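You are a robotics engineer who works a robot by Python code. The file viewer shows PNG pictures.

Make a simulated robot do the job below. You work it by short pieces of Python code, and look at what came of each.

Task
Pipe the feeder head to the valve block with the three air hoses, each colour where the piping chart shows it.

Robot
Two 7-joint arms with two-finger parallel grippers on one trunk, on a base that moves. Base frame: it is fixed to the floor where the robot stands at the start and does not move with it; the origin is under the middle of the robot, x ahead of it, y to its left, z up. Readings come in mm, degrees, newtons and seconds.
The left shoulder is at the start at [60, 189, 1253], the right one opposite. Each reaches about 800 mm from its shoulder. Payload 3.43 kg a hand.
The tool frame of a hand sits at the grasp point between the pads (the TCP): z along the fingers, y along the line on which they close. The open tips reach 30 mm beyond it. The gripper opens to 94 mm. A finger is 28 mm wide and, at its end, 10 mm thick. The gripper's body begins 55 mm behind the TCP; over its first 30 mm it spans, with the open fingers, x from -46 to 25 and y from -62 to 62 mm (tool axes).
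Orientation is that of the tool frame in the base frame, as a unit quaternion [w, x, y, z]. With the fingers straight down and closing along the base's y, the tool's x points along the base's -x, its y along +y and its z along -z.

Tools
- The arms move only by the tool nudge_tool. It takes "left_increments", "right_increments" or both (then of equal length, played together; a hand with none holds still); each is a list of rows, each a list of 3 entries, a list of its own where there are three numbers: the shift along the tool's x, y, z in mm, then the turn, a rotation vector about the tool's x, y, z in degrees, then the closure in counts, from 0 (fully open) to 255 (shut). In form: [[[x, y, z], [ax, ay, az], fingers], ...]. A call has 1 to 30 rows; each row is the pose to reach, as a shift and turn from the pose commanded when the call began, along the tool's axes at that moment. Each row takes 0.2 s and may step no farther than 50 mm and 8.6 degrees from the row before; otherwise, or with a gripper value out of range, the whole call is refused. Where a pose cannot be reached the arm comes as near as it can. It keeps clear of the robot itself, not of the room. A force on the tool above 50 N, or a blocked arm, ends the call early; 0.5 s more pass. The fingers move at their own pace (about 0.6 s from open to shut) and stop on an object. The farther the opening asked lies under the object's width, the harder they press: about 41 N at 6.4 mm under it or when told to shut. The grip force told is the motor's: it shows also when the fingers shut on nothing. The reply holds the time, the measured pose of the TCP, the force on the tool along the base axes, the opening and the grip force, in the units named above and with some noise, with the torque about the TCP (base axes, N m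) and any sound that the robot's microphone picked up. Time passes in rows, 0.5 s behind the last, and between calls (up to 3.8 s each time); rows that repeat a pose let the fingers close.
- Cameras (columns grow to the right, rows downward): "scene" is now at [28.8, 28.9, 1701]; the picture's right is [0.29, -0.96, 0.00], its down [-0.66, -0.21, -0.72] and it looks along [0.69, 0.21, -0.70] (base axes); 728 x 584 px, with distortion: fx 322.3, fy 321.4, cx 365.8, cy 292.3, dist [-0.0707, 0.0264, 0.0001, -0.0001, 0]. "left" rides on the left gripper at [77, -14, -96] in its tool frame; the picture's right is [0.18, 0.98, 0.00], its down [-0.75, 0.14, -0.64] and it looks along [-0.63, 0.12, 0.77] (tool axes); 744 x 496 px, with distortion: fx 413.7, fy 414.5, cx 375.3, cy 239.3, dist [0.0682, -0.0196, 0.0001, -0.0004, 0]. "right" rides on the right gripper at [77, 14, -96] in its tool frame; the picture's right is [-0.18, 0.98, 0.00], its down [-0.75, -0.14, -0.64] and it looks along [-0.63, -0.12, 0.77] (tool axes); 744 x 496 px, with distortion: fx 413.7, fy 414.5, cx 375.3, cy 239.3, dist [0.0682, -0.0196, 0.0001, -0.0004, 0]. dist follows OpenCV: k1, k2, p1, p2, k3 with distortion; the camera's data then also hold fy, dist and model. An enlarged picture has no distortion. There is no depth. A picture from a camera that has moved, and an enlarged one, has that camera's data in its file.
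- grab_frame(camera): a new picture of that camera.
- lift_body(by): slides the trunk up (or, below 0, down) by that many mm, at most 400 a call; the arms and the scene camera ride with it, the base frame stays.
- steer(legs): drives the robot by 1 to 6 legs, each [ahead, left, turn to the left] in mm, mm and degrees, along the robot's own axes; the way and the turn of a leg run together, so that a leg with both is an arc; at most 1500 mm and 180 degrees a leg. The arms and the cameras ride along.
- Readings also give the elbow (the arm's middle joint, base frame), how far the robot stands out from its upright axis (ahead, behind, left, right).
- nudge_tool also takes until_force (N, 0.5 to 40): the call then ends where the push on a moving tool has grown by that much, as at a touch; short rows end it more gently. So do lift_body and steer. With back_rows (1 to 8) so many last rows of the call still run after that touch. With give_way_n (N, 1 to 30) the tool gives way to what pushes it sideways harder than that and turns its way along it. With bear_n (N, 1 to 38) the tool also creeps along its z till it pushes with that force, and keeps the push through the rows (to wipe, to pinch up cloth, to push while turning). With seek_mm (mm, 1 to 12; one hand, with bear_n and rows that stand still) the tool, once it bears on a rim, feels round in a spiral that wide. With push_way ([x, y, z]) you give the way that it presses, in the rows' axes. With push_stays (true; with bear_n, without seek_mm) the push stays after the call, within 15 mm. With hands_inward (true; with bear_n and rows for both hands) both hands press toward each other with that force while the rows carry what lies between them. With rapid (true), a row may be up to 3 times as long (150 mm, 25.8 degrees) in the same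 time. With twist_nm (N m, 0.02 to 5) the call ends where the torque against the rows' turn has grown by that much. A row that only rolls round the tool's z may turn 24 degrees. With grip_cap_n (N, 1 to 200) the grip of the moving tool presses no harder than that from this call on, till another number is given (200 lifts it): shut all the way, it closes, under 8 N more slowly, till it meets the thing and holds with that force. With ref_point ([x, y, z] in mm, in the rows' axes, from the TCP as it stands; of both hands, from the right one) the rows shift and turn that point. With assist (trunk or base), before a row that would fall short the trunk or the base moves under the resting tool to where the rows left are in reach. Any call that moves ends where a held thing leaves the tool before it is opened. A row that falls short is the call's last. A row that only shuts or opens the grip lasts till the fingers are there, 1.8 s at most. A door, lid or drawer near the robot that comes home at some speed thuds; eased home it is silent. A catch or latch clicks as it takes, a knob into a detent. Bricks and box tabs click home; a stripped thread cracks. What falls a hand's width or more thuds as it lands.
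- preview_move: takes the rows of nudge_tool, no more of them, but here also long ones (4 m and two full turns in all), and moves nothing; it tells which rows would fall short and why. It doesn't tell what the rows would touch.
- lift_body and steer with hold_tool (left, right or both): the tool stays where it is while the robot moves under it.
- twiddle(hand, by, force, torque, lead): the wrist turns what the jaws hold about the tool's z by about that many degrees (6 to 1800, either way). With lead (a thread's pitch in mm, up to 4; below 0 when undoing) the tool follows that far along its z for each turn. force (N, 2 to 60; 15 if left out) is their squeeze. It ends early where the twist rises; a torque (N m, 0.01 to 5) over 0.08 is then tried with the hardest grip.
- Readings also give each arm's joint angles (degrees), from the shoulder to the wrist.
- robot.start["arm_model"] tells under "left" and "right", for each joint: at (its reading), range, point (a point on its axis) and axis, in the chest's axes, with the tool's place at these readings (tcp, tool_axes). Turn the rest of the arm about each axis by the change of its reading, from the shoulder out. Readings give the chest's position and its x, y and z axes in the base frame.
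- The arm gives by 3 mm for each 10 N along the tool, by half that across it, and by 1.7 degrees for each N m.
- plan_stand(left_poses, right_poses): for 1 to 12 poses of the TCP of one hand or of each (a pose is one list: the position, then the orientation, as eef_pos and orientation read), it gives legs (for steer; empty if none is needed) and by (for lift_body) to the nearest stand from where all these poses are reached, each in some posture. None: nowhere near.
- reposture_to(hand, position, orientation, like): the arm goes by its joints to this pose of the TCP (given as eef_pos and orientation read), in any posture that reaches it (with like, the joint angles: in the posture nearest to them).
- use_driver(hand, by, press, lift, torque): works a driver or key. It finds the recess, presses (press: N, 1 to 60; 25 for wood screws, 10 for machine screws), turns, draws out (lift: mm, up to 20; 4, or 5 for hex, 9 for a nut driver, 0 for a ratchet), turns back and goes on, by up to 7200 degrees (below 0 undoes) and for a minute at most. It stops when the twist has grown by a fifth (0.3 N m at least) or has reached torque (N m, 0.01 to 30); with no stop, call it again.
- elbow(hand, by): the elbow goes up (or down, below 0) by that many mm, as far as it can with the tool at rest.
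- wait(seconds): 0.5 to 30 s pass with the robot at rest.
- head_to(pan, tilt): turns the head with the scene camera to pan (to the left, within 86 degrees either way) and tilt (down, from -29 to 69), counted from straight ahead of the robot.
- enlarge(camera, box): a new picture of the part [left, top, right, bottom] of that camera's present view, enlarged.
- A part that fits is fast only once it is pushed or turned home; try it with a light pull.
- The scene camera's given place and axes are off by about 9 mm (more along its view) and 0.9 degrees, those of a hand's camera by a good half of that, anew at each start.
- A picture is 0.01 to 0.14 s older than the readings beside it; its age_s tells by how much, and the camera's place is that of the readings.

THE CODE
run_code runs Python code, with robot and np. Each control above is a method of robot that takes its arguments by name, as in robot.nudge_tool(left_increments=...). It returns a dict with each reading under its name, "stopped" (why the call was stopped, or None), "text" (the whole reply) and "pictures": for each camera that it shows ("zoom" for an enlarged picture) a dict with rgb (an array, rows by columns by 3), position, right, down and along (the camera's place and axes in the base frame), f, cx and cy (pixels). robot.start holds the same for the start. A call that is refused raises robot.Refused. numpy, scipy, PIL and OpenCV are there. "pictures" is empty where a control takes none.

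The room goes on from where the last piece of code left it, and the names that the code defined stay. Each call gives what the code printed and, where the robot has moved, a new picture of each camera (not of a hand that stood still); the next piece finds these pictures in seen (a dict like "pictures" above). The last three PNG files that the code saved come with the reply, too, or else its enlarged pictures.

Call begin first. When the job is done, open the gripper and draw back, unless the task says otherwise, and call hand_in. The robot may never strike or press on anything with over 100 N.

Request:
begin()

```text
The code runs in /workdir/runs/start0.
time: 0.0
left_eef_pos: [238.5, 500.2, 1076.5]
left_orientation: [0.0, 0.0, 1.0, -0.002]
left_force: [-0.2, 0.4, 0.2]
left_torque: [-0.02, -0.01, -0.03]
left_gripper_width: 94.0
left_gripper_force: 0.1
left_joint angles: [60.2, 20.3, 21.9, 106.6, 0.0, 31.3, -60.2]
left_elbow: [154.1, 352.6, 1497.2]
right_eef_pos: [329.7, -114.4, 1025.6]
right_orientation: [0.0, -0.001, 1.0, -0.001]
right_force: [0.4, 0.3, -0.7]
right_torque: [0.0, -0.02, 0.0]
right_gripper_width: 94.2
right_gripper_force: 0.0
right_joint angles: [-15.2, 18.3, 28.1, 121.6, 0.0, 12.1, 15.2]
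right_elbow: [243.5, -136.7, 1487.6]
trunk travel left (down, up): [-825.0, 165.0]
robot x, y, heading: [-2.2, -4.1, 0.1]
stands out: [377.0, 230.0, 562.0, 268.0]
chest position: [1.7, 2.0, 1253.1]
chest axes: [[1.0, 0.0, -0.0009], [0.0, 1.0, -0.0012], [0.0009, 0.0012, 1.0]]
head pan, tilt: [17.1, 44.0]
at 0 s; pictures: scene, right, left
```

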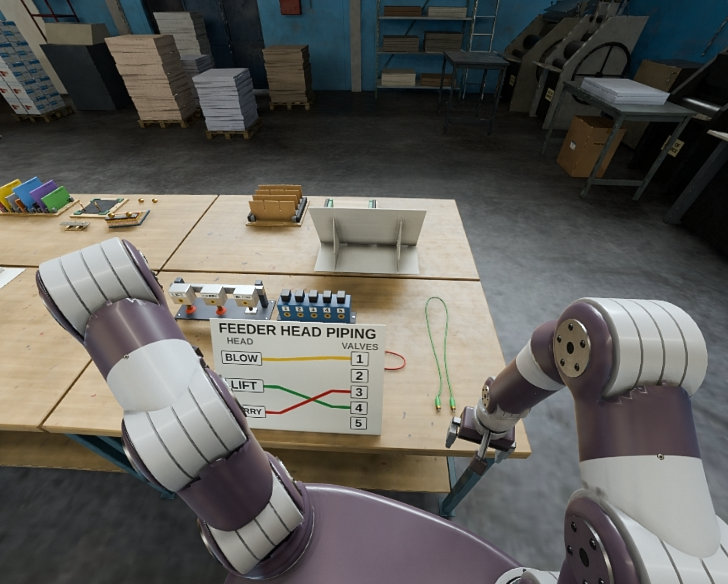

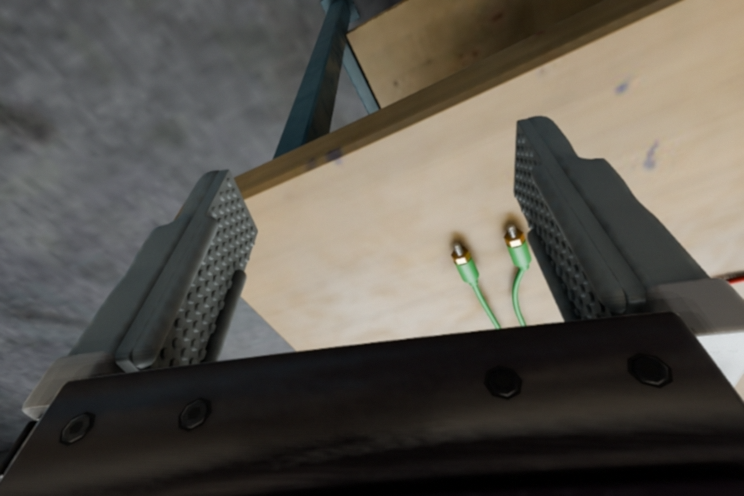

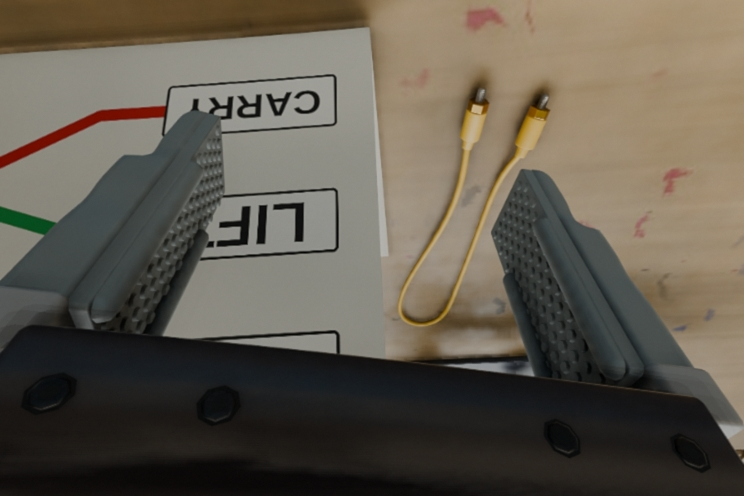

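```python
import numpy as np
from PIL import Image
print(robot.start.keys())
print(robot.start['arm_model'])
for k,v in robot.start['pictures'].items():
    print(k,{a:b for a,b in v.items() if a!='rgb'})
r=robot.enlarge(camera='scene',box=[160,260,380,340])
Image.fromarray(r['pictures']['zoom']['rgb']).save('a.png')
r=robot.enlarge(camera='scene',box=[200,280,480,450])
Image.fromarray(r['pictures']['zoom']['rgb']).save('b.png')
print({a:b for a,b in r['pictures']['zoom'].items() if a!='rgb'})
```

```text
dict_keys(['stopped', 'text', 'time', 'left_eef_pos', 'left_orientation', 'left_force', 'left_torque', 'left_gripper_width', 'left_gripper_force', 'left_joint angles', 'left_elbow', 'right_eef_pos', 'right_orientation', 'right_force', 'right_torque', 'right_gripper_width', 'right_gripper_force', 'right_joint angles', 'right_elbow', 'trunk travel left (down, up)', 'robot x, y, heading', 'stands out', 'chest position', 'chest axes', 'head pan, tilt', 'pictures', 'arm_model'])
{'left': {'at': [60.16, 20.26, 21.87, 106.58, 0.0, 31.29, -60.16], 'range': [[-129.0, 129.0], [-18.0, 155.0], [-26.0, 95.0], [2.0, 147.0], [-164.0, 164.0], [-115.0, 55.0], [-172.0, 172.0]], 'point': [[58.9, 187.5, -99.3], [58.9, 187.4, 0.7], [86.1, 234.9, 149.7], [151.8, 349.5, 244.4], [188.9, 414.2, 188.5], [236.6, 497.3, 31.5], [236.7, 497.4, -38.5]], 'axis': [[-0.0009, -0.0012, 1.0], [-0.8674, 0.4976, -0.0002], [-0.8674, 0.4976, -0.0002], [-0.8674, 0.4976, -0.0002], [-0.2592, -0.4515, 0.8538], [-0.8674, 0.4976, -0.0002], [-0.0009, -0.0011, 1.0]], 'slides': [False, False, False, False, False, False, False], 'tcp': [236.8, 497.5, -173.5], 'tool_axes': [[-1.0, 0.0, -0.0009], [0.0, 1.0, 0.0011], [0.0009, 0.0011, -1.0]]}, 'right': {'at': [-15.18, 18.29, 28.08, 121.55, 0.0, 12.08, 15.18], 'range': [[-129.0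, 129.0], [-18.0, 155.0], [-26.0, 95.0], [2.0, 147.0], [-164.0, 164.0], [-115.0, 55.0], [-172.0, 172.0]], 'point': [[58.9, -190.2, -99.8], [58.9, -190.3, 0.2], [106.8, -177.4, 151.0], [240.7, -141.1, 235.7], [291.0, -127.4, 158.3], [328.3, -117.1, -21.5], [328.4, -117.0, -91.5]], 'axis': [[0.0009, 0.0012, -1.0], [-0.2619, 0.9651, 0.0009], [-0.2619, 0.9651, 0.0009], [-0.2619, 0.9651, 0.0009], [0.2029, 0.0559, -0.9776], [-0.262, 0.9651, 0.0009], [0.0009, 0.0011, -1.0]], 'slides': [False, False, False, False, False, False, False], 'tcp': [328.5, -116.9, -226.5], 'tool_axes': [[-1.0, -0.0001, -0.0009], [-0.0001, 1.0, 0.0011], [0.0009, 0.0011, -1.0]]}}
scene {'position': array([  28.8,   28.9, 1701. ]), 'right': array([ 2.944e-01, -9.557e-01,  8.000e-04]), 'down': array([-0.6646, -0.2054, -0.7185]), 'along': array([ 0.6868,  0.211 , -0.6956]), 'f': 322.3, 'cx': 365.8, 'cy': 292.3, 'fy': 321.4, 'dist': array([-0.0707,  0.0264,  0.0001, -0.0001,  0.    ]), 'model': 'radial', 'age_s': 0.029}
right {'position': array([ 253.6,  -99.4, 1120.4]), 'right': array([ 0.1837,  0.983 , -0.0013]), 'down': array([ 0.7542, -0.1401,  0.6416]), 'along': array([ 0.6304, -0.1188, -0.767 ]), 'f': 413.7, 'cx': 375.3, 'cy': 239.3, 'fy': 414.5, 'dist': array([ 0.0682, -0.0196,  0.0001, -0.0004,  0.    ]), 'model': 'radial', 'age_s': 0.014}
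left {'position': array([ 162.7,  486.6, 1174.5]), 'right': array([-0.184 ,  0.9829, -0.0015]), 'down': array([0.7545, 0.1422, 0.6407]), 'along': array([ 0.63  ,  0.1168, -0.7677]), 'f': 413.7, 'cx': 375.3, 'cy': 239.3, 'fy': 414.5, 'dist': array([ 0.0682, -0.0196,  0.0001, -0.0004,  0.    ]), 'model': 'radial', 'age_s': 0.044}
{'position': array([  28.8,   28.9, 1701. ]), 'right': array([ 2.944e-01, -9.557e-01,  8.000e-04]), 'down': array([-0.6646, -0.2054, -0.7185]), 'along': array([ 0.6868,  0.211 , -0.6956]), 'f': 815.2, 'cx': 432.1, 'cy': 100.2, 'age_s': 0.029}
at 0 s; pictures: a.png, b.png
```

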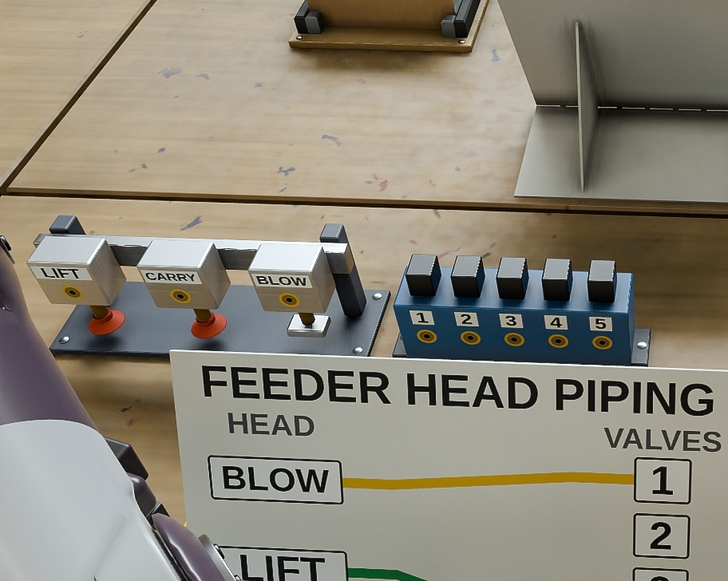

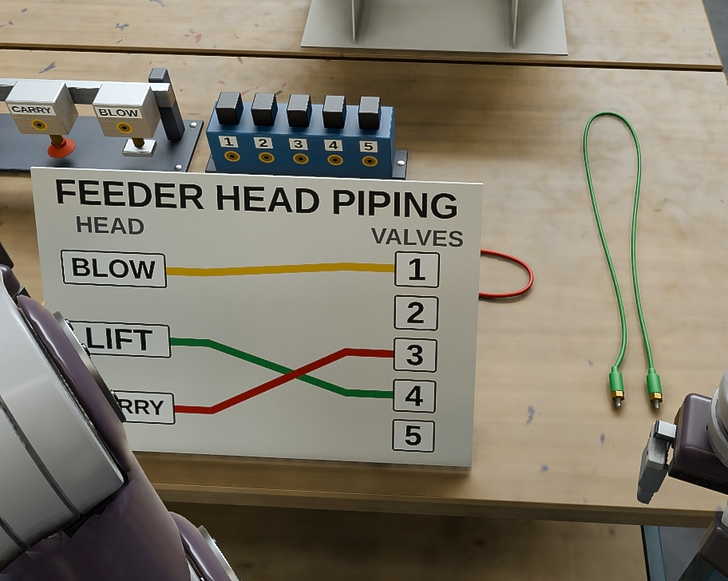

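```python
import cv2
from scipy.spatial.transform import Rotation as Rot
np.set_printoptions(precision=2,suppress=True,linewidth=150)
def ray(p,uv):
    fy=p.get('fy',p['f'])
    K=np.array([[p['f'],0,p['cx']],[0,fy,p['cy']],[0,0,1.]])
    d=np.array(p.get('dist',np.zeros(5)),float)
    x,y=cv2.undistortPoints(np.array([[uv]],float),K,d)[0,0]
    v=x*np.array(p['right'])+y*np.array(p['down'])+np.array(p['along'])
    return np.array(p['position'],float),v/np.linalg.norm(v)
def proj(p,X):
    v=np.array(X,float)-p['position']
    M=np.linalg.inv(np.array([p['right'],p['down'],p['along']]).T)
    c=M@v
    fy=p.get('fy',p['f'])
    K=np.array([[p['f'],0,p['cx']],[0,fy,p['cy']],[0,0,1.]])
    d=np.array(p.get('dist',np.zeros(5)),float)
    return cv2.projectPoints(c.reshape(1,1,3),np.zeros(3),np.zeros(3),K,d)[0][0,0]
def onz(p,uv,z):
    o,d=ray(p,uv); return o+d*(z-o[2])/d[2]
def tri(*obs):
    A=np.zeros((3,3));b=np.zeros(3);rs=[]
    for p,uv in obs:
        o,d=ray(p,uv);M=np.eye(3)-np.outer(d,d);A+=M;b+=M@o;rs.append((o,M))
    X=np.linalg.solve(A,b)
    return X,[round(float(np.linalg.norm(M@(X-o))),1) for o,M in rs]
P0=robot.start['pictures']
S,R_,L_=P0['scene'],P0['right'],P0['left']
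print(tri((S,(438.5,410)),(R_,(512,229))))
print(tri((S,(453.5,410)),(R_,(457,246))))
print('table corner',tri((S,(531,453)),(R_,(232,178))))
for n,uv in dict(cBR=(381,434),cTR=(385,325),cTL=(210,319),edgeL=(40,427),edgeR=(531,453),port1=(286,313),port5=(342,315),baseL=(176,318),baseR=(269,321)).items():
    print(n,onz(S,uv,850),onz(S,uv,900))
```

```text
(array([454.71, -39.69, 889.32]), [2.8, 2.8])
(array([471.06, -78.62, 880.69]), [3.0, 3.0])
table corner (array([ 626.29, -452.14,  422.29]), [2.1, 2.1])
cBR [367.    90.48 850.  ] [347.13  86.86 900.  ]
cTR [733.62 176.24 850.  ] [692.2  167.58 900.  ]
cTL [575.56 774.66 850.  ] [543.44 730.84 900.  ]
edgeL [ 98.04 982.44 850.  ] [ 93.98 926.41 900.  ]
edgeR [ 427.8 -290.8  850. ] [ 404.36 -272.02  900.  ]
port1 [682.96 528.07 850.  ] [644.53 498.75 900.  ]
port5 [733.45 333.42 850.  ] [692.05 315.53 900.  ]
baseL [541.93 896.85 850.  ] [511.78 845.86 900.  ]
baseR [630.93 567.75 850.  ] [595.55 536.09 900.  ]
at 0 s; pictures: none, as the robot has not moved
```

```python
r=robot.lift_body(by=160)
print(r['text'])
r=robot.head_to(pan=28,tilt=52)
print(r['text'])
```

```text
time: 2.5
left_eef_pos: [239.3, 499.8, 1237.1]
left_orientation: [0.0, 0.0, 1.0, -0.003]
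left_force: [0.2, 0.2, 0.6]
left_torque: [0.0, 0.02, -0.02]
left_gripper_width: 94.0
left_gripper_force: 0.0
left_joint angles: [60.2, 20.5, 21.5, 106.8, 0.0, 31.3, -60.2]
left_elbow: [152.2, 351.8, 1658.9]
right_eef_pos: [330.9, -113.7, 1184.0]
right_orientation: [0.0, -0.001, 1.0, -0.001]
right_force: [0.5, -1.1, -0.2]
right_torque: [0.0, -0.01, 0.01]
right_gripper_width: 94.2
right_gripper_force: 0.1
right_joint angles: [-15.2, 18.4, 28.0, 121.5, -0.3, 12.1, 15.5]
right_elbow: [241.5, -140.7, 1645.6]
trunk travel left (down, up): [-985.0, 5.0]
robot x, y, heading: [-2.2, -4.1, 0.1]
stands out: [378.0, 230.0, 562.0, 268.0]
chest position: [0.9, 1.2, 1412.3]
chest axes: [[1.0, 0.0, -0.0011], [0.0, 1.0, -0.0013], [0.0011, 0.0013, 1.0]]
head pan, tilt: [17.1, 44.0]
time: 3.7
left_eef_pos: [239.2, 499.7, 1237.6]
left_orientation: [0.0, 0.0, 1.0, -0.002]
left_force: [0.1, -0.7, 0.8]
left_torque: [0.01, -0.03, -0.03]
left_gripper_width: 94.0
left_gripper_force: 0.0
left_joint angles: [60.2, 20.4, 21.5, 106.8, 0.0, 31.3, -60.2]
left_elbow: [152.2, 351.8, 1658.9]
right_eef_pos: [330.7, -113.8, 1184.4]
right_orientation: [0.0, -0.001, 1.0, -0.001]
right_force: [-0.9, -1.3, -0.5]
right_torque: [0.02, 0.02, -0.02]
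right_gripper_width: 94.2
right_gripper_force: 0.0
right_joint angles: [-15.2, 18.4, 28.0, 121.6, -0.3, 12.1, 15.5]
right_elbow: [239.8, -138.8, 1649.5]
trunk travel left (down, up): [-985.0, 5.0]
robot x, y, heading: [-2.2, -4.1, 0.1]
stands out: [378.0, 230.0, 562.0, 268.0]
chest position: [0.7, 1.0, 1412.3]
chest axes: [[1.0, 0.0, -0.0009], [0.0, 1.0, -0.0011], [0.0009, 0.0011, 1.0]]
head pan, tilt: [28.0, 51.9]
at 4 s; pictures: scene, right, left
```

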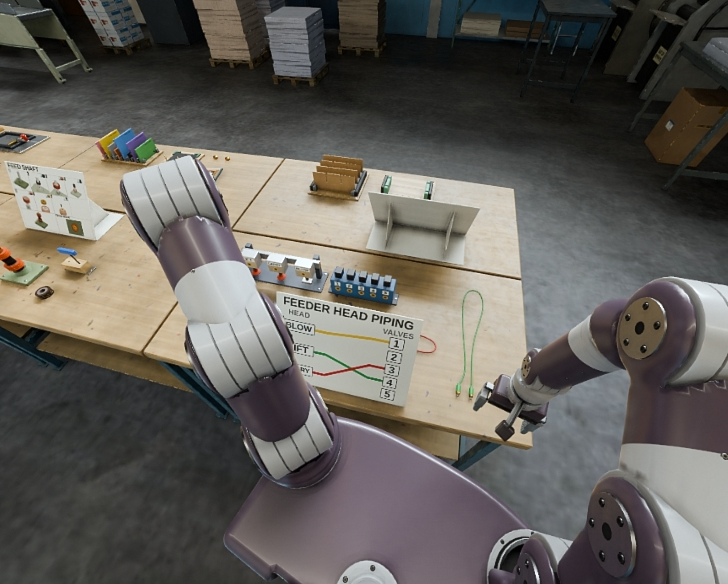

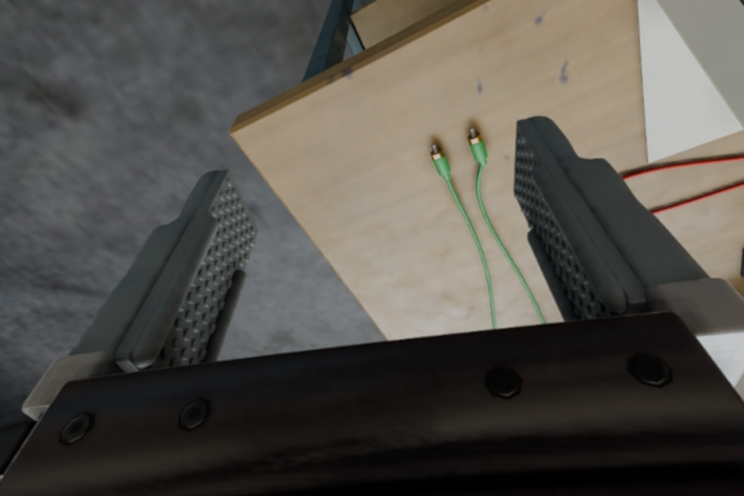

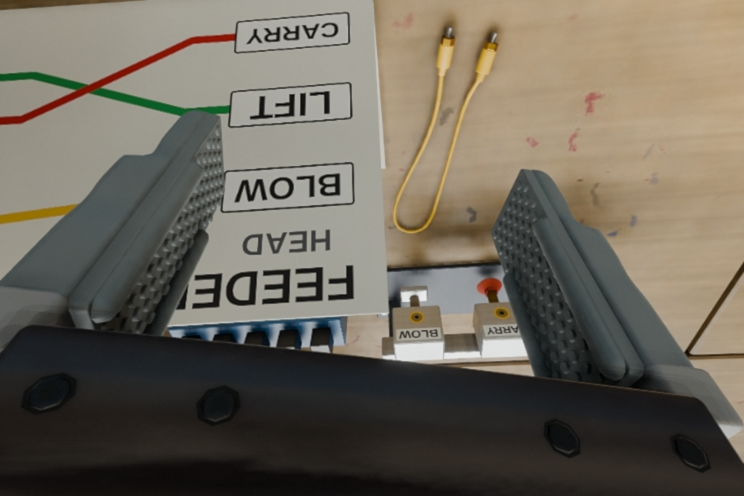

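```python
P1=dict(seen)
S1,R1,L1=P1['scene'],P1['right'],P1['left']
print('green A',tri((R_,(512,229)),(R1,(473,131))))
print('green B',tri((R_,(457,246)),(R1,(435,148))))
print('yel A',tri((L_,(481,92)),(L1,(449,30))))
print('yel B',tri((L_,(544,98)),(L1,(494,36))))
print('table corner',tri((S,(531,453)),(R1,(231,131)),(S1,(533,443))))
print('chart TL',tri((S,(210,319)),(L1,(388,314)),(S1,(276,291))))
print('chart TR',tri((S,(385,325)),(S1,(423,319))))
print('chart BR',tri((S,(381,434)),(S1,(404,406))))
print('blow port',tri((S,(248,300)),(L1,(417,316))))
print('CARRY box corner',tri((L_,(336,75)),(L1,(349,12))))
print('base corner L',tri((L_,(387,255)),(L1,(385,167))))
for cam,box,n in [('scene',[230,230,450,380],'a'),('left',[330,230,560,380],'b'),('right',[560,0,744,260],'c')]:
    r=robot.enlarge(camera=cam,box=box)
    Image.fromarray(r['pictures']['zoom']['rgb']).save(n+'.png')
    globals()['Z'+n]=r['pictures']['zoom']
```

```text
green A (array([455.59, -37.89, 885.25]), [0.8, 0.8])
green B (array([471.51, -76.87, 877.49]), [0.8, 0.8])
yel A (array([248.82, 571.24, 906.87]), [0.4, 0.4])
yel B (array([248.32, 617.02, 897.55]), [0.2, 0.2])
table corner (array([ 414.46, -278.78,  886.61]), [3.6, 3.6, 6.9])
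chart TL (array([ 400.65,  537.87, 1124.2 ]), [2.6, 4.1, 2.2])
chart TR (array([ 507.08,  128.54, 1123.69]), [0.3, 0.3])
chart BR (array([348.11,  88.2 , 896.19]), [1.2, 1.2])
blow port (array([644.67, 640.87, 917.63]), [1.4, 1.4])
CARRY box corner (array([246.45, 478.26, 931.44]), [0.9, 0.9])
base corner L (array([407.87, 542.57, 895.59]), [0.3, 0.3])
at 4 s; pictures: a.png, b.png, c.png
```

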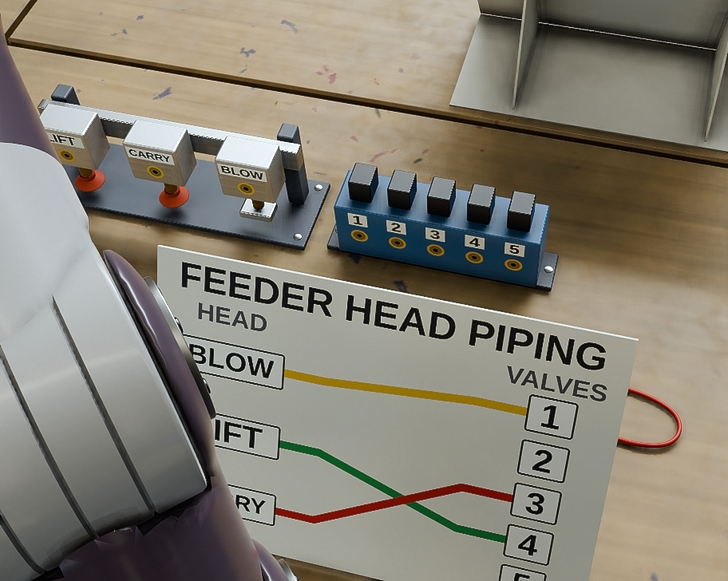

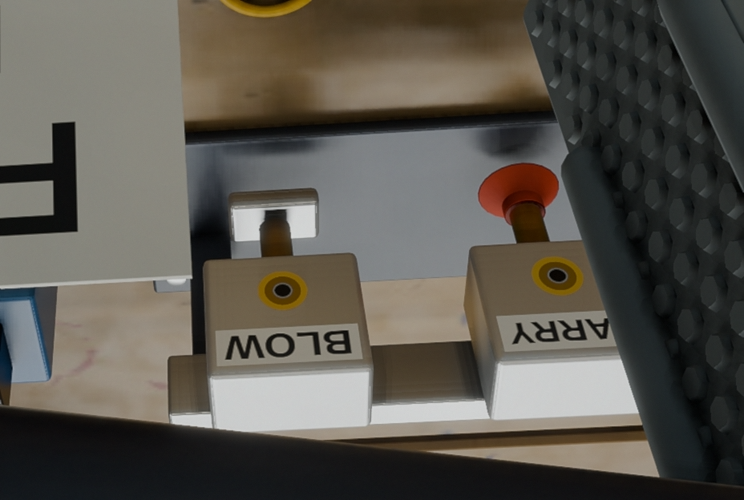

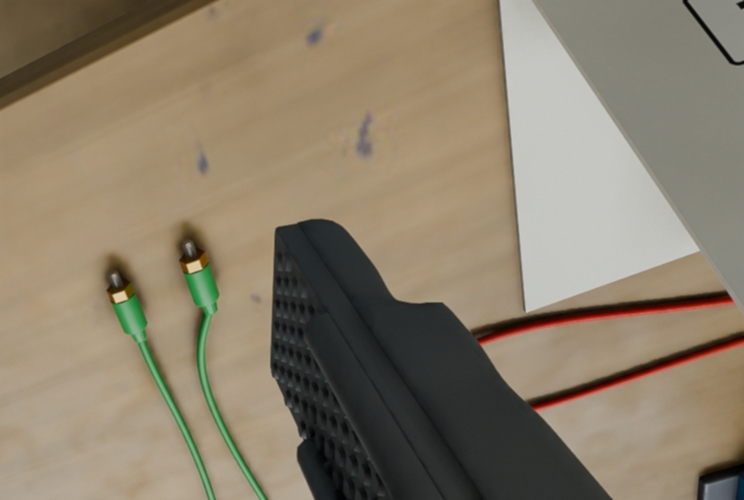

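```python
TH=np.radians(14.6)
U=np.array([np.cos(TH),np.sin(TH),0]);V=np.array([-np.sin(TH),np.cos(TH),0]);Z=np.array([0,0,1.])
TF=np.array([U,V,Z]).T
def W(u,v,z): return TF@np.array([u,v,z],float)
def T(x): return TF.T@np.array(x,float)
def q2R(q): return Rot.from_quat([q[1],q[2],q[3],q[0]]).as_matrix()
def R2q(R):
    q=Rot.from_matrix(R).as_quat(); return [float(q[3]),float(q[0]),float(q[1]),float(q[2])]
last=r
def upd(r):
    global last
    if 'left_eef_pos' in r: last=r
    return r
def pose(h,r=None):
    r=r or last
    return np.array(r[h+'_eef_pos'],float),q2R(r[h+'_orientation'])
r=upd(robot.head_to(pan=-30,tilt=69))
g=robot.grab_frame(camera='scene');print(g.keys())
Image.fromarray(g['pictures']['scene']['rgb']).save('a.png')
r=upd(robot.head_to(pan=-80,tilt=69))
```

```text
dict_keys(['stopped', 'text', 'taken', 'pictures'])
at 7 s; pictures: scene, a.png
```

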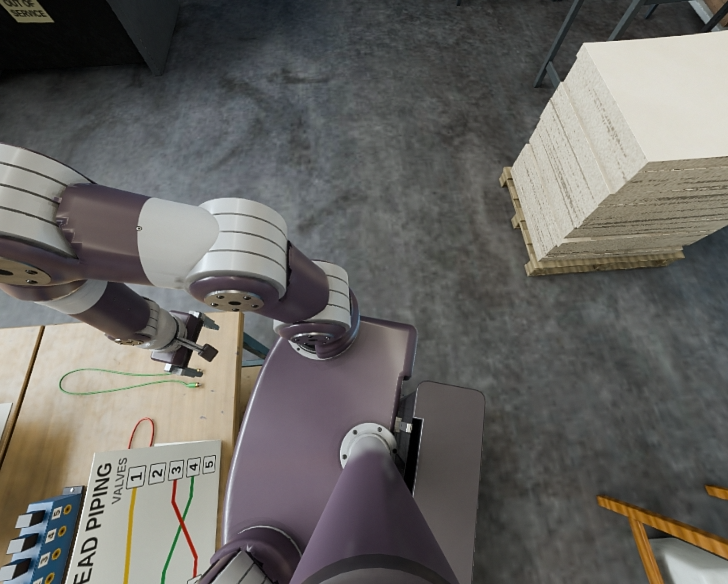

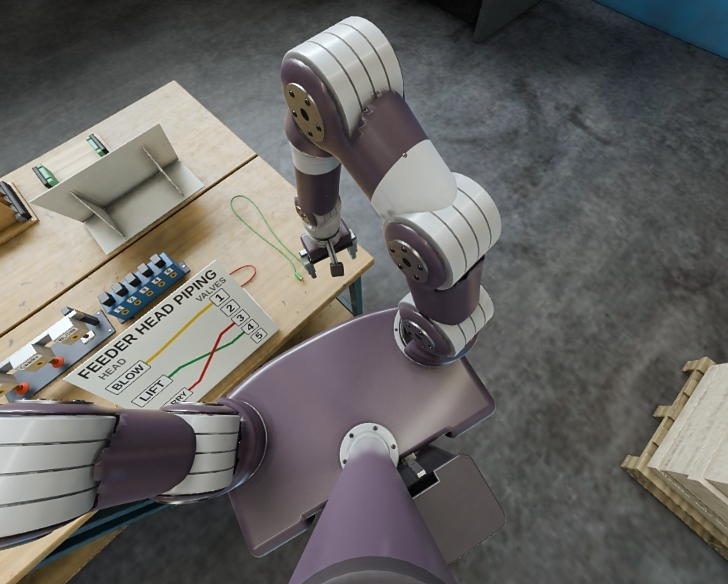

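```python
G={'left':0,'right':0}
def cnt(w): return int(round(np.clip((94-w)/94*255,0,255)))
def mkrows(h,wps,step=35,astep=7,g=None,hold=0):
    p0,R0=pose(h); rows=[]; p,R=p0,R0
    g=G[h] if g is None else g
    for (p1,R1) in wps:
        p1=np.array(p1,float); R1=R if R1 is None else R1
        rv=Rot.from_matrix(R.T@R1).as_rotvec()
        n=max(1,int(np.ceil(max(np.linalg.norm(p1-p)/step,np.degrees(np.linalg.norm(rv))/astep))))
        for i in range(1,n+1):
            pi=p+(p1-p)*i/n; Ri=R@Rot.from_rotvec(rv*i/n).as_matrix()
            rows.append((pi,Ri))
        p,R=p1,R1
    rows+= [rows[-1]]*hold
    return rows
def rel(rows,p0,R0,g):
    return [[(R0.T@(p-p0)).tolist(),np.degrees(Rot.from_matrix(R0.T@R).as_rotvec()).tolist(),int(g)] for p,R in rows]
def brief(h,r=None):
    r=r or last; p,R=pose(h,r)
    print(h,'t',r['time'],'uvz',T(p),'x',T(R[:,0]),'z',T(R[:,2]),'F',T(r[h+'_force']),'w',r[h+'_gripper_width'],'gf',r[h+'_gripper_force'],'J',np.round(r[h+'_joint angles']),'stop:',r['stopped'])
    std={'time','trunk travel left (down, up)','robot x, y, heading','stands out','chest position','chest axes','head pan, tilt'}
    for l in r['text'].split('\n'):
        k=l.split(':')[0]
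        if k in std or k.startswith('left_') or k.startswith('right_'): continue
        print('   >>',l)
def move(h,wps,step=35,astep=7,g=None,hold=0,quiet=False,**kw):
    rows=mkrows(h,wps,step,astep,hold=hold)
    if g is not None: G[h]=g
    p0,R0=pose(h)
    while rows:
        ch,rows=rows[:24],rows[24:]
        r=upd(robot.nudge_tool(**{h+'_increments':rel(ch,p0,R0,G[h])},**kw))
        p0,R0=ch[-1]
        if r['stopped']: break
    if not quiet: brief(h)
    return r
def preview(h,wps):
    p0,R0=pose(h)
    rows=mkrows(h,wps,60,15)
    r=robot.preview_move(**{h+'_increments':rel(rows[:30],p0,R0,G[h])}); print(len(rows),r['text']); return r
def ori(yaw=0,tilt=0,roll=0):
    # table frame. yaw=0: camera on the robot's side, looks along +u. tilt>0: fingers lean away from the camera side
    B=np.array([[-1,0,0],[0,1,0],[0,0,-1.]]).T
    return TF@Rot.from_euler('z',yaw,degrees=True).as_matrix()@Rot.from_euler('x',roll,degrees=True).as_matrix()@Rot.from_euler('y',-tilt,degrees=True).as_matrix()@B
def grab(c): return robot.grab_frame(camera=c)['pictures'][c]
def zoom(c,box,n=None):
    z=robot.enlarge(camera=c,box=[int(b) for b in box])['pictures']['zoom']
    if n: Image.fromarray(z['rgb']).save(n+'.png')
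    return z
print(T(ori(0,30)[:,2]),T(ori(0,30)[:,0]))
p,R=pose('right')
preview('right',[(p,ori(-90)),(p,ori(-170))])
preview('right',[(p,ori(90)),(p,ori(160))])
```

```text
[ 0.5  -0.   -0.87] [-0.87 -0.   -0.5 ]
12 every row is in reach
12 every row is in reach
at 7 s; pictures: scene
```

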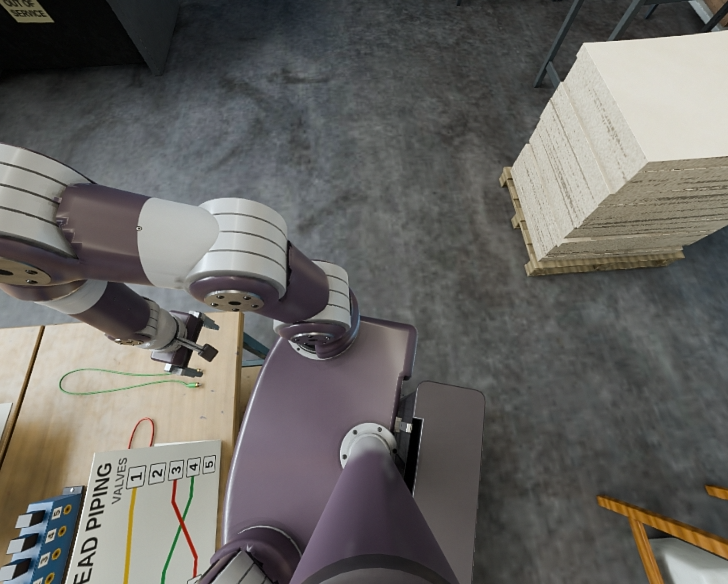

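```python
p,R=pose('right')
move('right',[(W(290,-200,1170),ori(90,10))])
Pa=grab('right');Image.fromarray(Pa['rgb'][::-1,::-1]).save('a.png')
move('right',[(W(330,-200,1170),ori(125,15))])
Pb=grab('right');Image.fromarray(Pb['rgb'][::-1,::-1]).save('b.png')
upd(robot.head_to(pan=15,tilt=52));
```

```text
right t 10.9 uvz [ 287.57 -201.18 1170.1 ] x [-0.   -0.98 -0.18] z [-0.    0.18 -0.98] F [-0.07  0.12  0.2 ] w 94.2 gf 0.1 J [  -6.   -0.   62.   99.   26.   23. -122.] stop: None
   >> right joints allow a turn about the tool's z of: [330.0, -60.0]
right t 12.6 uvz [ 330.68 -200.74 1173.1 ] x [ 0.56 -0.79 -0.25] z [-0.14  0.21 -0.97] F [ 0.27 -0.17 -0.2 ] w 94.2 gf 0.0 J [  -7.   12.   57.   83.   17.   40. -147.] stop: None
   >> right joints allow a turn about the tool's z of: [320.0, -20.0]
at 15 s; pictures: scene, right, a.png, b.png
```

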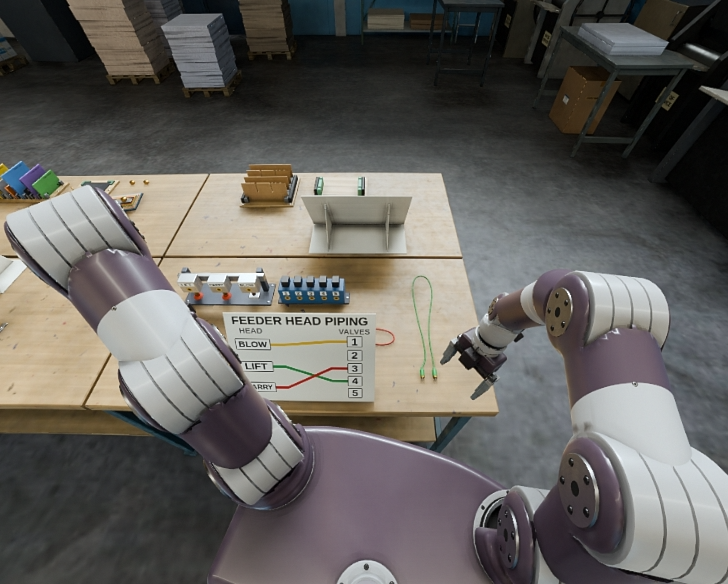

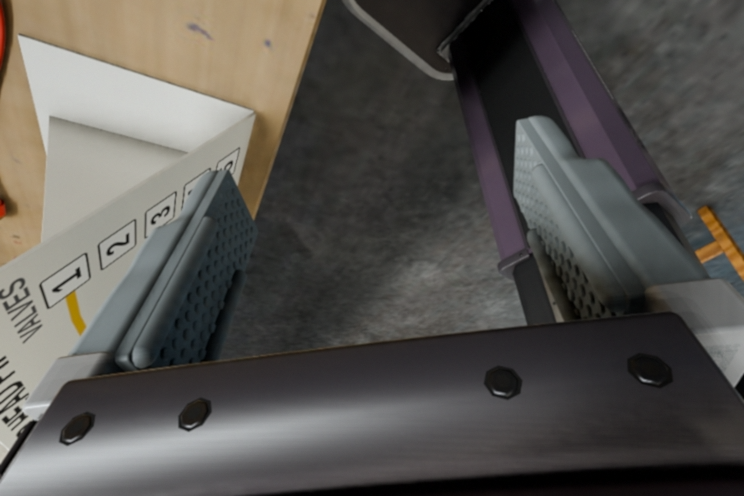

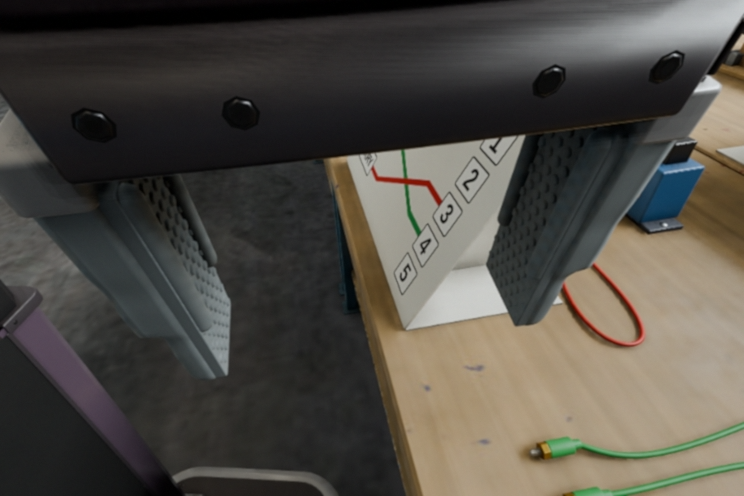

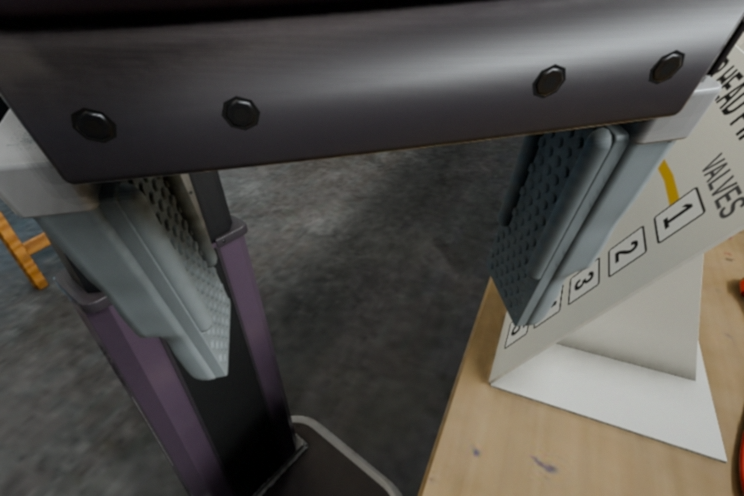

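```python
S2=seen['scene']
Image.fromarray(S['rgb'][420:560,380:560]).resize((900,700),Image.BICUBIC).save('a.png')
Image.fromarray(S2['rgb'][380:520,380:560]).resize((900,700),Image.BICUBIC).save('b.png')
move('right',[(W(250,-220,1120),ori(100,-15))])
Pc=grab('right');Image.fromarray(Pc['rgb'][::-1,::-1]).save('c.png')
```

```text
right t 16.3 uvz [ 250.02 -219.2  1120.8 ] x [ 0.17 -0.95  0.25] z [ 0.04 -0.25 -0.97] F [-0.43  0.32  0.2 ] w 94.2 gf 0.1 J [-22. -13.  89.  89. -45.  21. -49.] stop: None
   >> right joints allow a turn about the tool's z of: [220.0, -210.0]
at 16 s; pictures: scene, right, a.png, b.png, c.png
```

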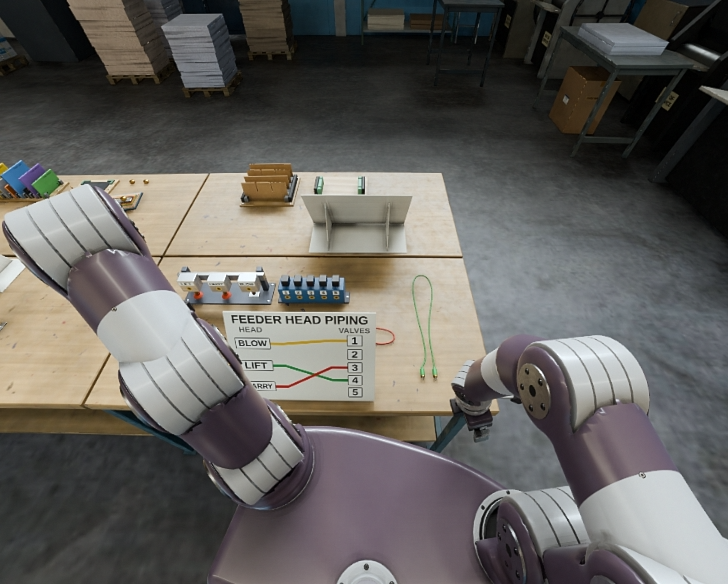

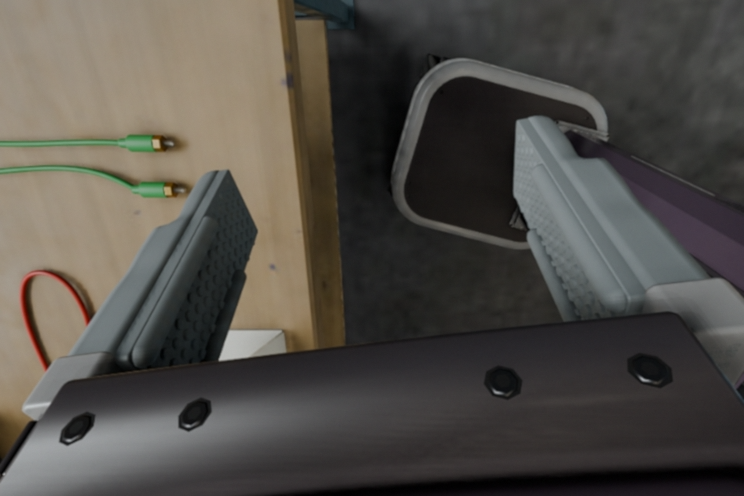

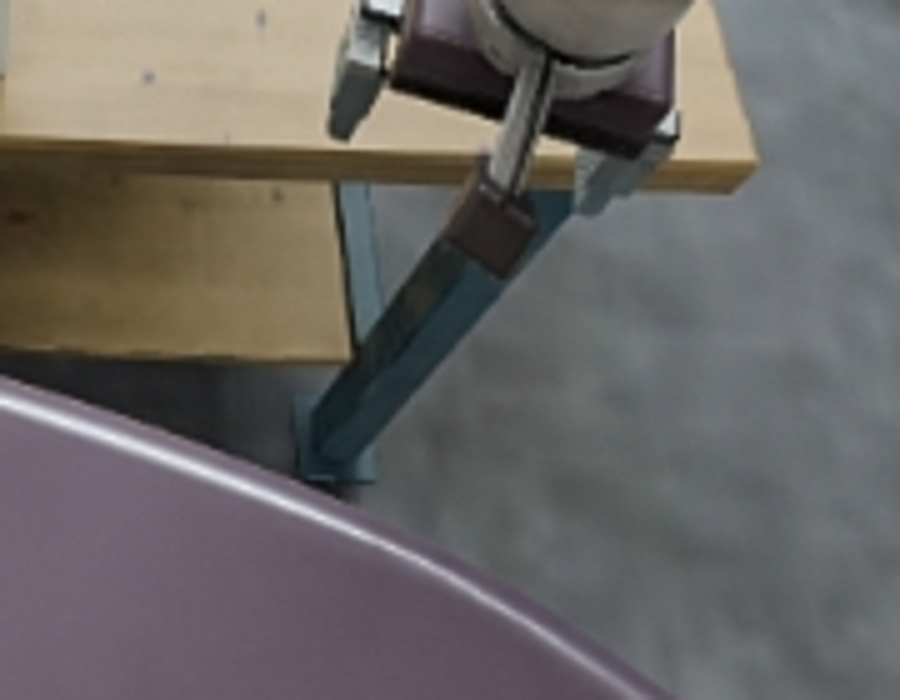

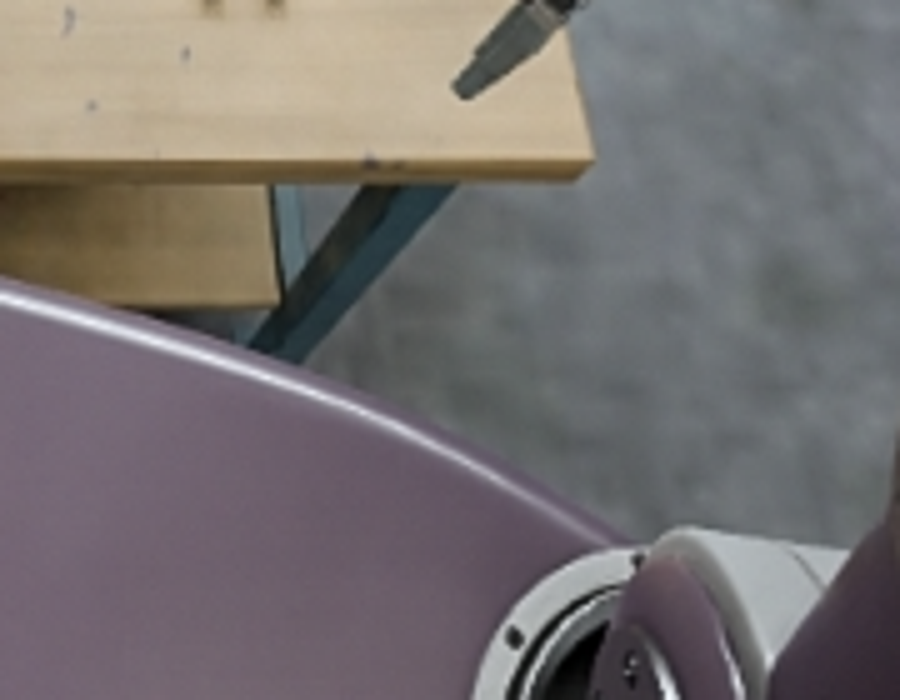

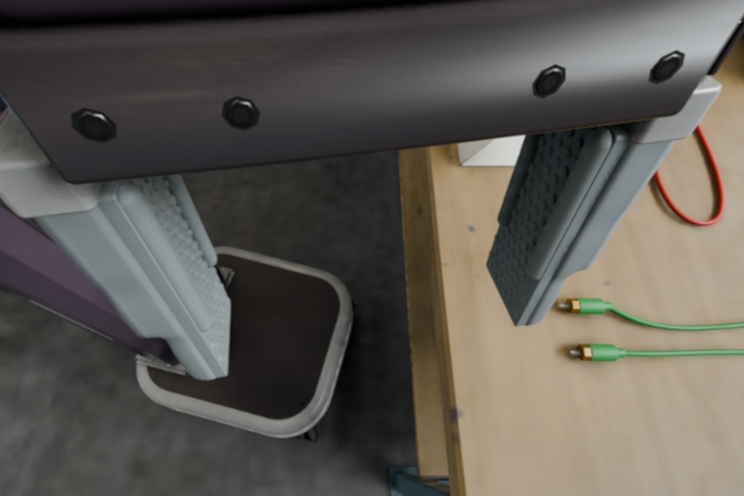

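```python
X,e=tri((S,(450,492)),(S2,(436,441)),(Pc,(325,19)));print('shelf corner',T(X),e)
print('shelf edge',T(onz(Pc,(344,330),X[2])))
print('foot',T(onz(Pc,(354,30),0)))
for z in (150,200,250,300):
    print(z,onz(Pc,(391,185),z),onz(Pc,(420,85),z),onz(Pc,(460,58),z),onz(Pc,(440,231),z),onz(Pc,(608,125),z))
print('green A',T(tri((R_,(512,229)),(R1,(473,131)),(Pc,(183,190)),(Pa,(743-535,495-454)))[0]))
print('chart BR',tri((Pb,(743-491,495-384)),(Pa,(743-405,495-329))))
print('chart base back',tri((Pb,(743-726,495-461)),(R1,(649,163))))
```

```text
shelf corner [ 394.25 -307.23  245.43] [3.5, 4.3, 1.0]
shelf edge [386.07 497.38 245.43]
foot [ 357.6  -290.98    0.  ]
150 [224.75 142.9  150.  ] [ 223.32 -118.3   150.  ] [ 150.08 -197.34  150.  ] [ 54.59 237.67 150.  ] [-247.71 -140.95  150.  ]
200 [228.41 127.1  200.  ] [ 227.05 -122.03  200.  ] [ 157.2  -197.41  200.  ] [ 66.12 217.49 200.  ] [-222.2  -143.63  200.  ]
250 [232.07 111.3  250.  ] [ 230.78 -125.75  250.  ] [ 164.31 -197.48  250.  ] [ 77.65 197.31 250.  ] [-196.69 -146.3   250.  ]
300 [235.73  95.49 300.  ] [ 234.5  -129.47  300.  ] [ 171.42 -197.54  300.  ] [ 89.18 177.12 300.  ] [-171.18 -148.98  300.  ]
green A [ 432.1  -151.37  884.08]
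chart BR (array([346.53,  96.04, 879.23]), [0.4, 0.4])
chart base back (array([529.87, 141.99, 883.35]), [0.5, 0.5])
at 16 s; pictures: none, as the robot has not moved
```

```python
move('right',[(W(290,-200,1200),ori(90,0))])
move('right',[(W(310,-220,1240),ori(0,0))])
x,y,hd=last['robot x, y, heading']
r=upd(robot.steer(legs=[[0,0,14.6-hd],[0,300,0]]));print(r['text'])
print(T([*r['robot x, y, heading'][:2],0]))
```

```text
right t 17.4 uvz [ 289.11 -200.04 1197.3 ] x [-0. -1.  0.] z [ 0. -0. -1.] F [-0.03 -0.1   0.5 ] w 94.2 gf 0.1 J [-14.  -1.  53. 106.   0.  22. -91.] stop: None
   >> right joints allow a turn about the tool's z of: [260.0, -80.0]
right t 20.4 uvz [ 310.39 -219.53 1239.4 ] x [-1.  0.  0.] z [ 0.  0. -1.] F [ 0.04 -0.63  0.7 ] w 94.2 gf 0.0 J [-10.  -2.  46. 105.   0.  31.  -4.] stop: None
   >> right joints allow a turn about the tool's z of: [170.0, -160.0]
time: 23.9
left_eef_pos: [28.2, 836.2, 1236.2]
left_orientation: [-0.001, -0.127, 0.992, -0.002]
left_force: [0.6, 0.1, -0.1]
left_torque: [0.0, 0.0, 0.02]
left_gripper_width: 94.0
left_gripper_force: 0.1
left_joint angles: [60.2, 18.6, 25.0, 104.5, 0.0, 32.1, -60.2]
left_elbow: [-18.2, 667.2, 1654.5]
right_eef_pos: [303.6, 252.5, 1240.8]
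right_orientation: [0.001, -0.254, 0.967, -0.001]
right_force: [0.2, -0.1, 0.0]
right_torque: [0.01, -0.02, 0.01]
right_gripper_width: 94.2
right_gripper_force: 0.2
right_joint angles: [-10.3, -1.5, 46.0, 104.6, 0.0, 30.8, -4.5]
right_elbow: [149.0, 181.3, 1662.0]
trunk travel left (down, up): [-985.0, 5.0]
robot x, y, heading: [-73.9, 291.4, 14.8]
stands out: [405.0, 262.0, 564.0, 264.0]
chest position: [-75.6, 294.7, 1412.1]
chest axes: [[0.9676, 0.2525, -0.0008], [-0.2525, 0.9676, -0.0022], [0.0002, 0.0023, 1.0]]
head pan, tilt: [15.0, 52.0]
[  1.94 300.62   0.  ]
at 24 s; pictures: scene, right, left
```

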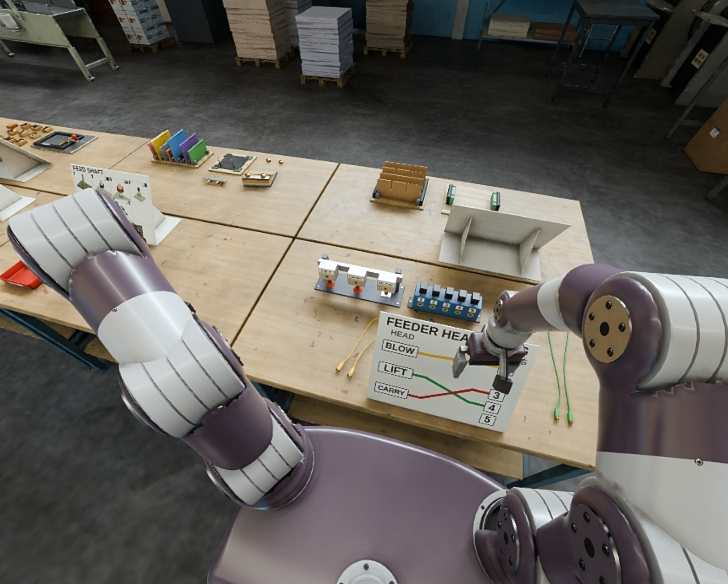

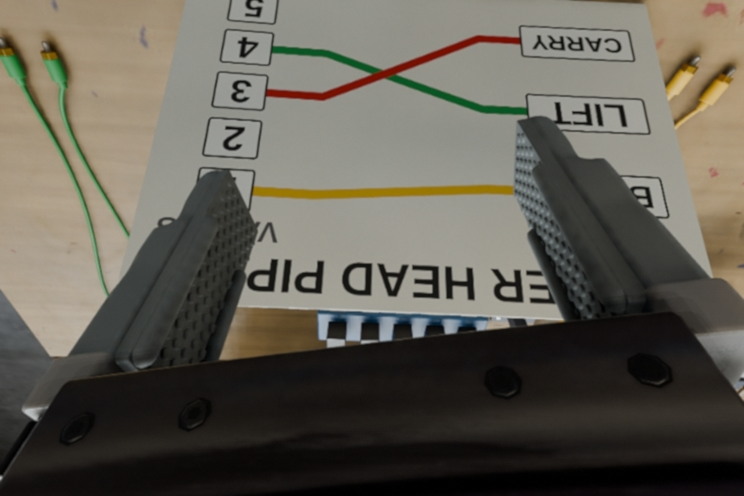

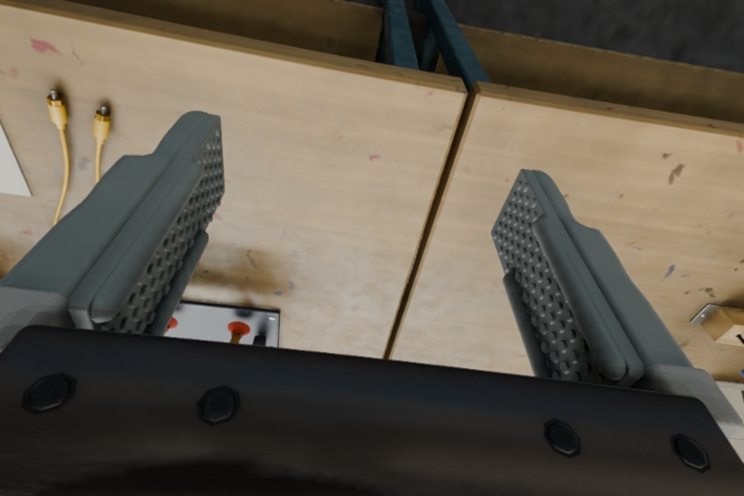

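```python
r=upd(robot.steer(legs=[[110,0,0]]));print(r['stopped'],T([*r['robot x, y, heading'][:2],0]),r['robot x, y, heading'])
AM=robot.start['arm_model']
def fk(h,q,r=None):
    r=r or last
    m=AM[h];Rm=np.eye(3);t=np.zeros(3);pts=[]
    for i in range(7):
        pt=np.array(m['point'][i]);ax=np.array(m['axis'][i]);ax=ax/np.linalg.norm(ax)
        pts.append(Rm@pt+t)
        Ri=Rot.from_rotvec(ax*np.radians(q[i]-m['at'][i])).as_matrix()
        t=t+Rm@(pt-Ri@pt);Rm=Rm@Ri
    pts.append(Rm@np.array(m['tcp'])+t)
    C=np.array(r['chest axes']).T;c=np.array(r['chest position'])
    return np.array([C@p+c for p in pts]),C@Rm@np.array(m['tool_axes']).T
for h in ('left','right'):
    pts,Rr=fk(h,last[h+'_joint angles']);print(np.array([T(p) for p in pts]),T(pose(h)[0]))
move('right',[(W(600,150,1240),ori(0,-15))])
Pd=grab('right')
move('left',[(W(450,620,1200),ori(0,10))])
upd(robot.head_to(pan=5,tilt=55));
```

```text
None [107.72 298.9    0.  ] [28.9, 316.4, 14.5]
[[ 170.16  488.83 1312.61]
 [ 170.34  488.83 1412.61]
 [ 195.57  532.46 1563.13]
 [ 262.68  649.01 1654.41]
 [ 300.05  714.13 1599.17]
 [ 348.4   798.47 1443.03]
 [ 348.31  798.39 1373.03]
 [ 348.05  798.16 1238.03]] [ 349.04  799.64 1236.8 ]
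[[ 169.47  111.12 1312.48]
 [ 169.65  111.11 1412.48]
 [ 165.38  110.34 1571.18]
 [ 299.36  134.2  1660.08]
 [ 372.31  147.19 1603.36]
 [ 464.88  163.75 1445.29]
 [ 464.97  163.79 1375.29]
 [ 465.08  163.8  1240.29]] [ 466.79  165.48 1240.7 ]
right t 27.4 uvz [ 576.48  151.79 1237.8 ] x [-0.97 -0.04  0.22] z [-0.22 -0.01 -0.98] F [-0.18 -0.68 -0.3 ] w 94.2 gf 0.0 J [-5. 37. 16. 84.  1. 55.  2.] stop: None
   >> right hand out of reach, approached as far as the arm can: row 4 (row 4: joint 6 at its end (1 is at the shoulder); short by 21.0 mm and 3.0 degrees)
   >> right joints allow a turn about the tool's z of: [170.0, -170.0]
left t 30.0 uvz [ 450.42  617.6  1202.3 ] x [-0.99 -0.   -0.17] z [ 0.17  0.   -0.99] F [-0.33  1.12  0.1 ] w 94.0 gf 0.0 J [ 28.   6.  45. 112.  27.  10. -53.] stop: None
   >> left joints allow a turn about the tool's z of: [130.0, -300.0]
at 31 s; pictures: scene, right, left
```

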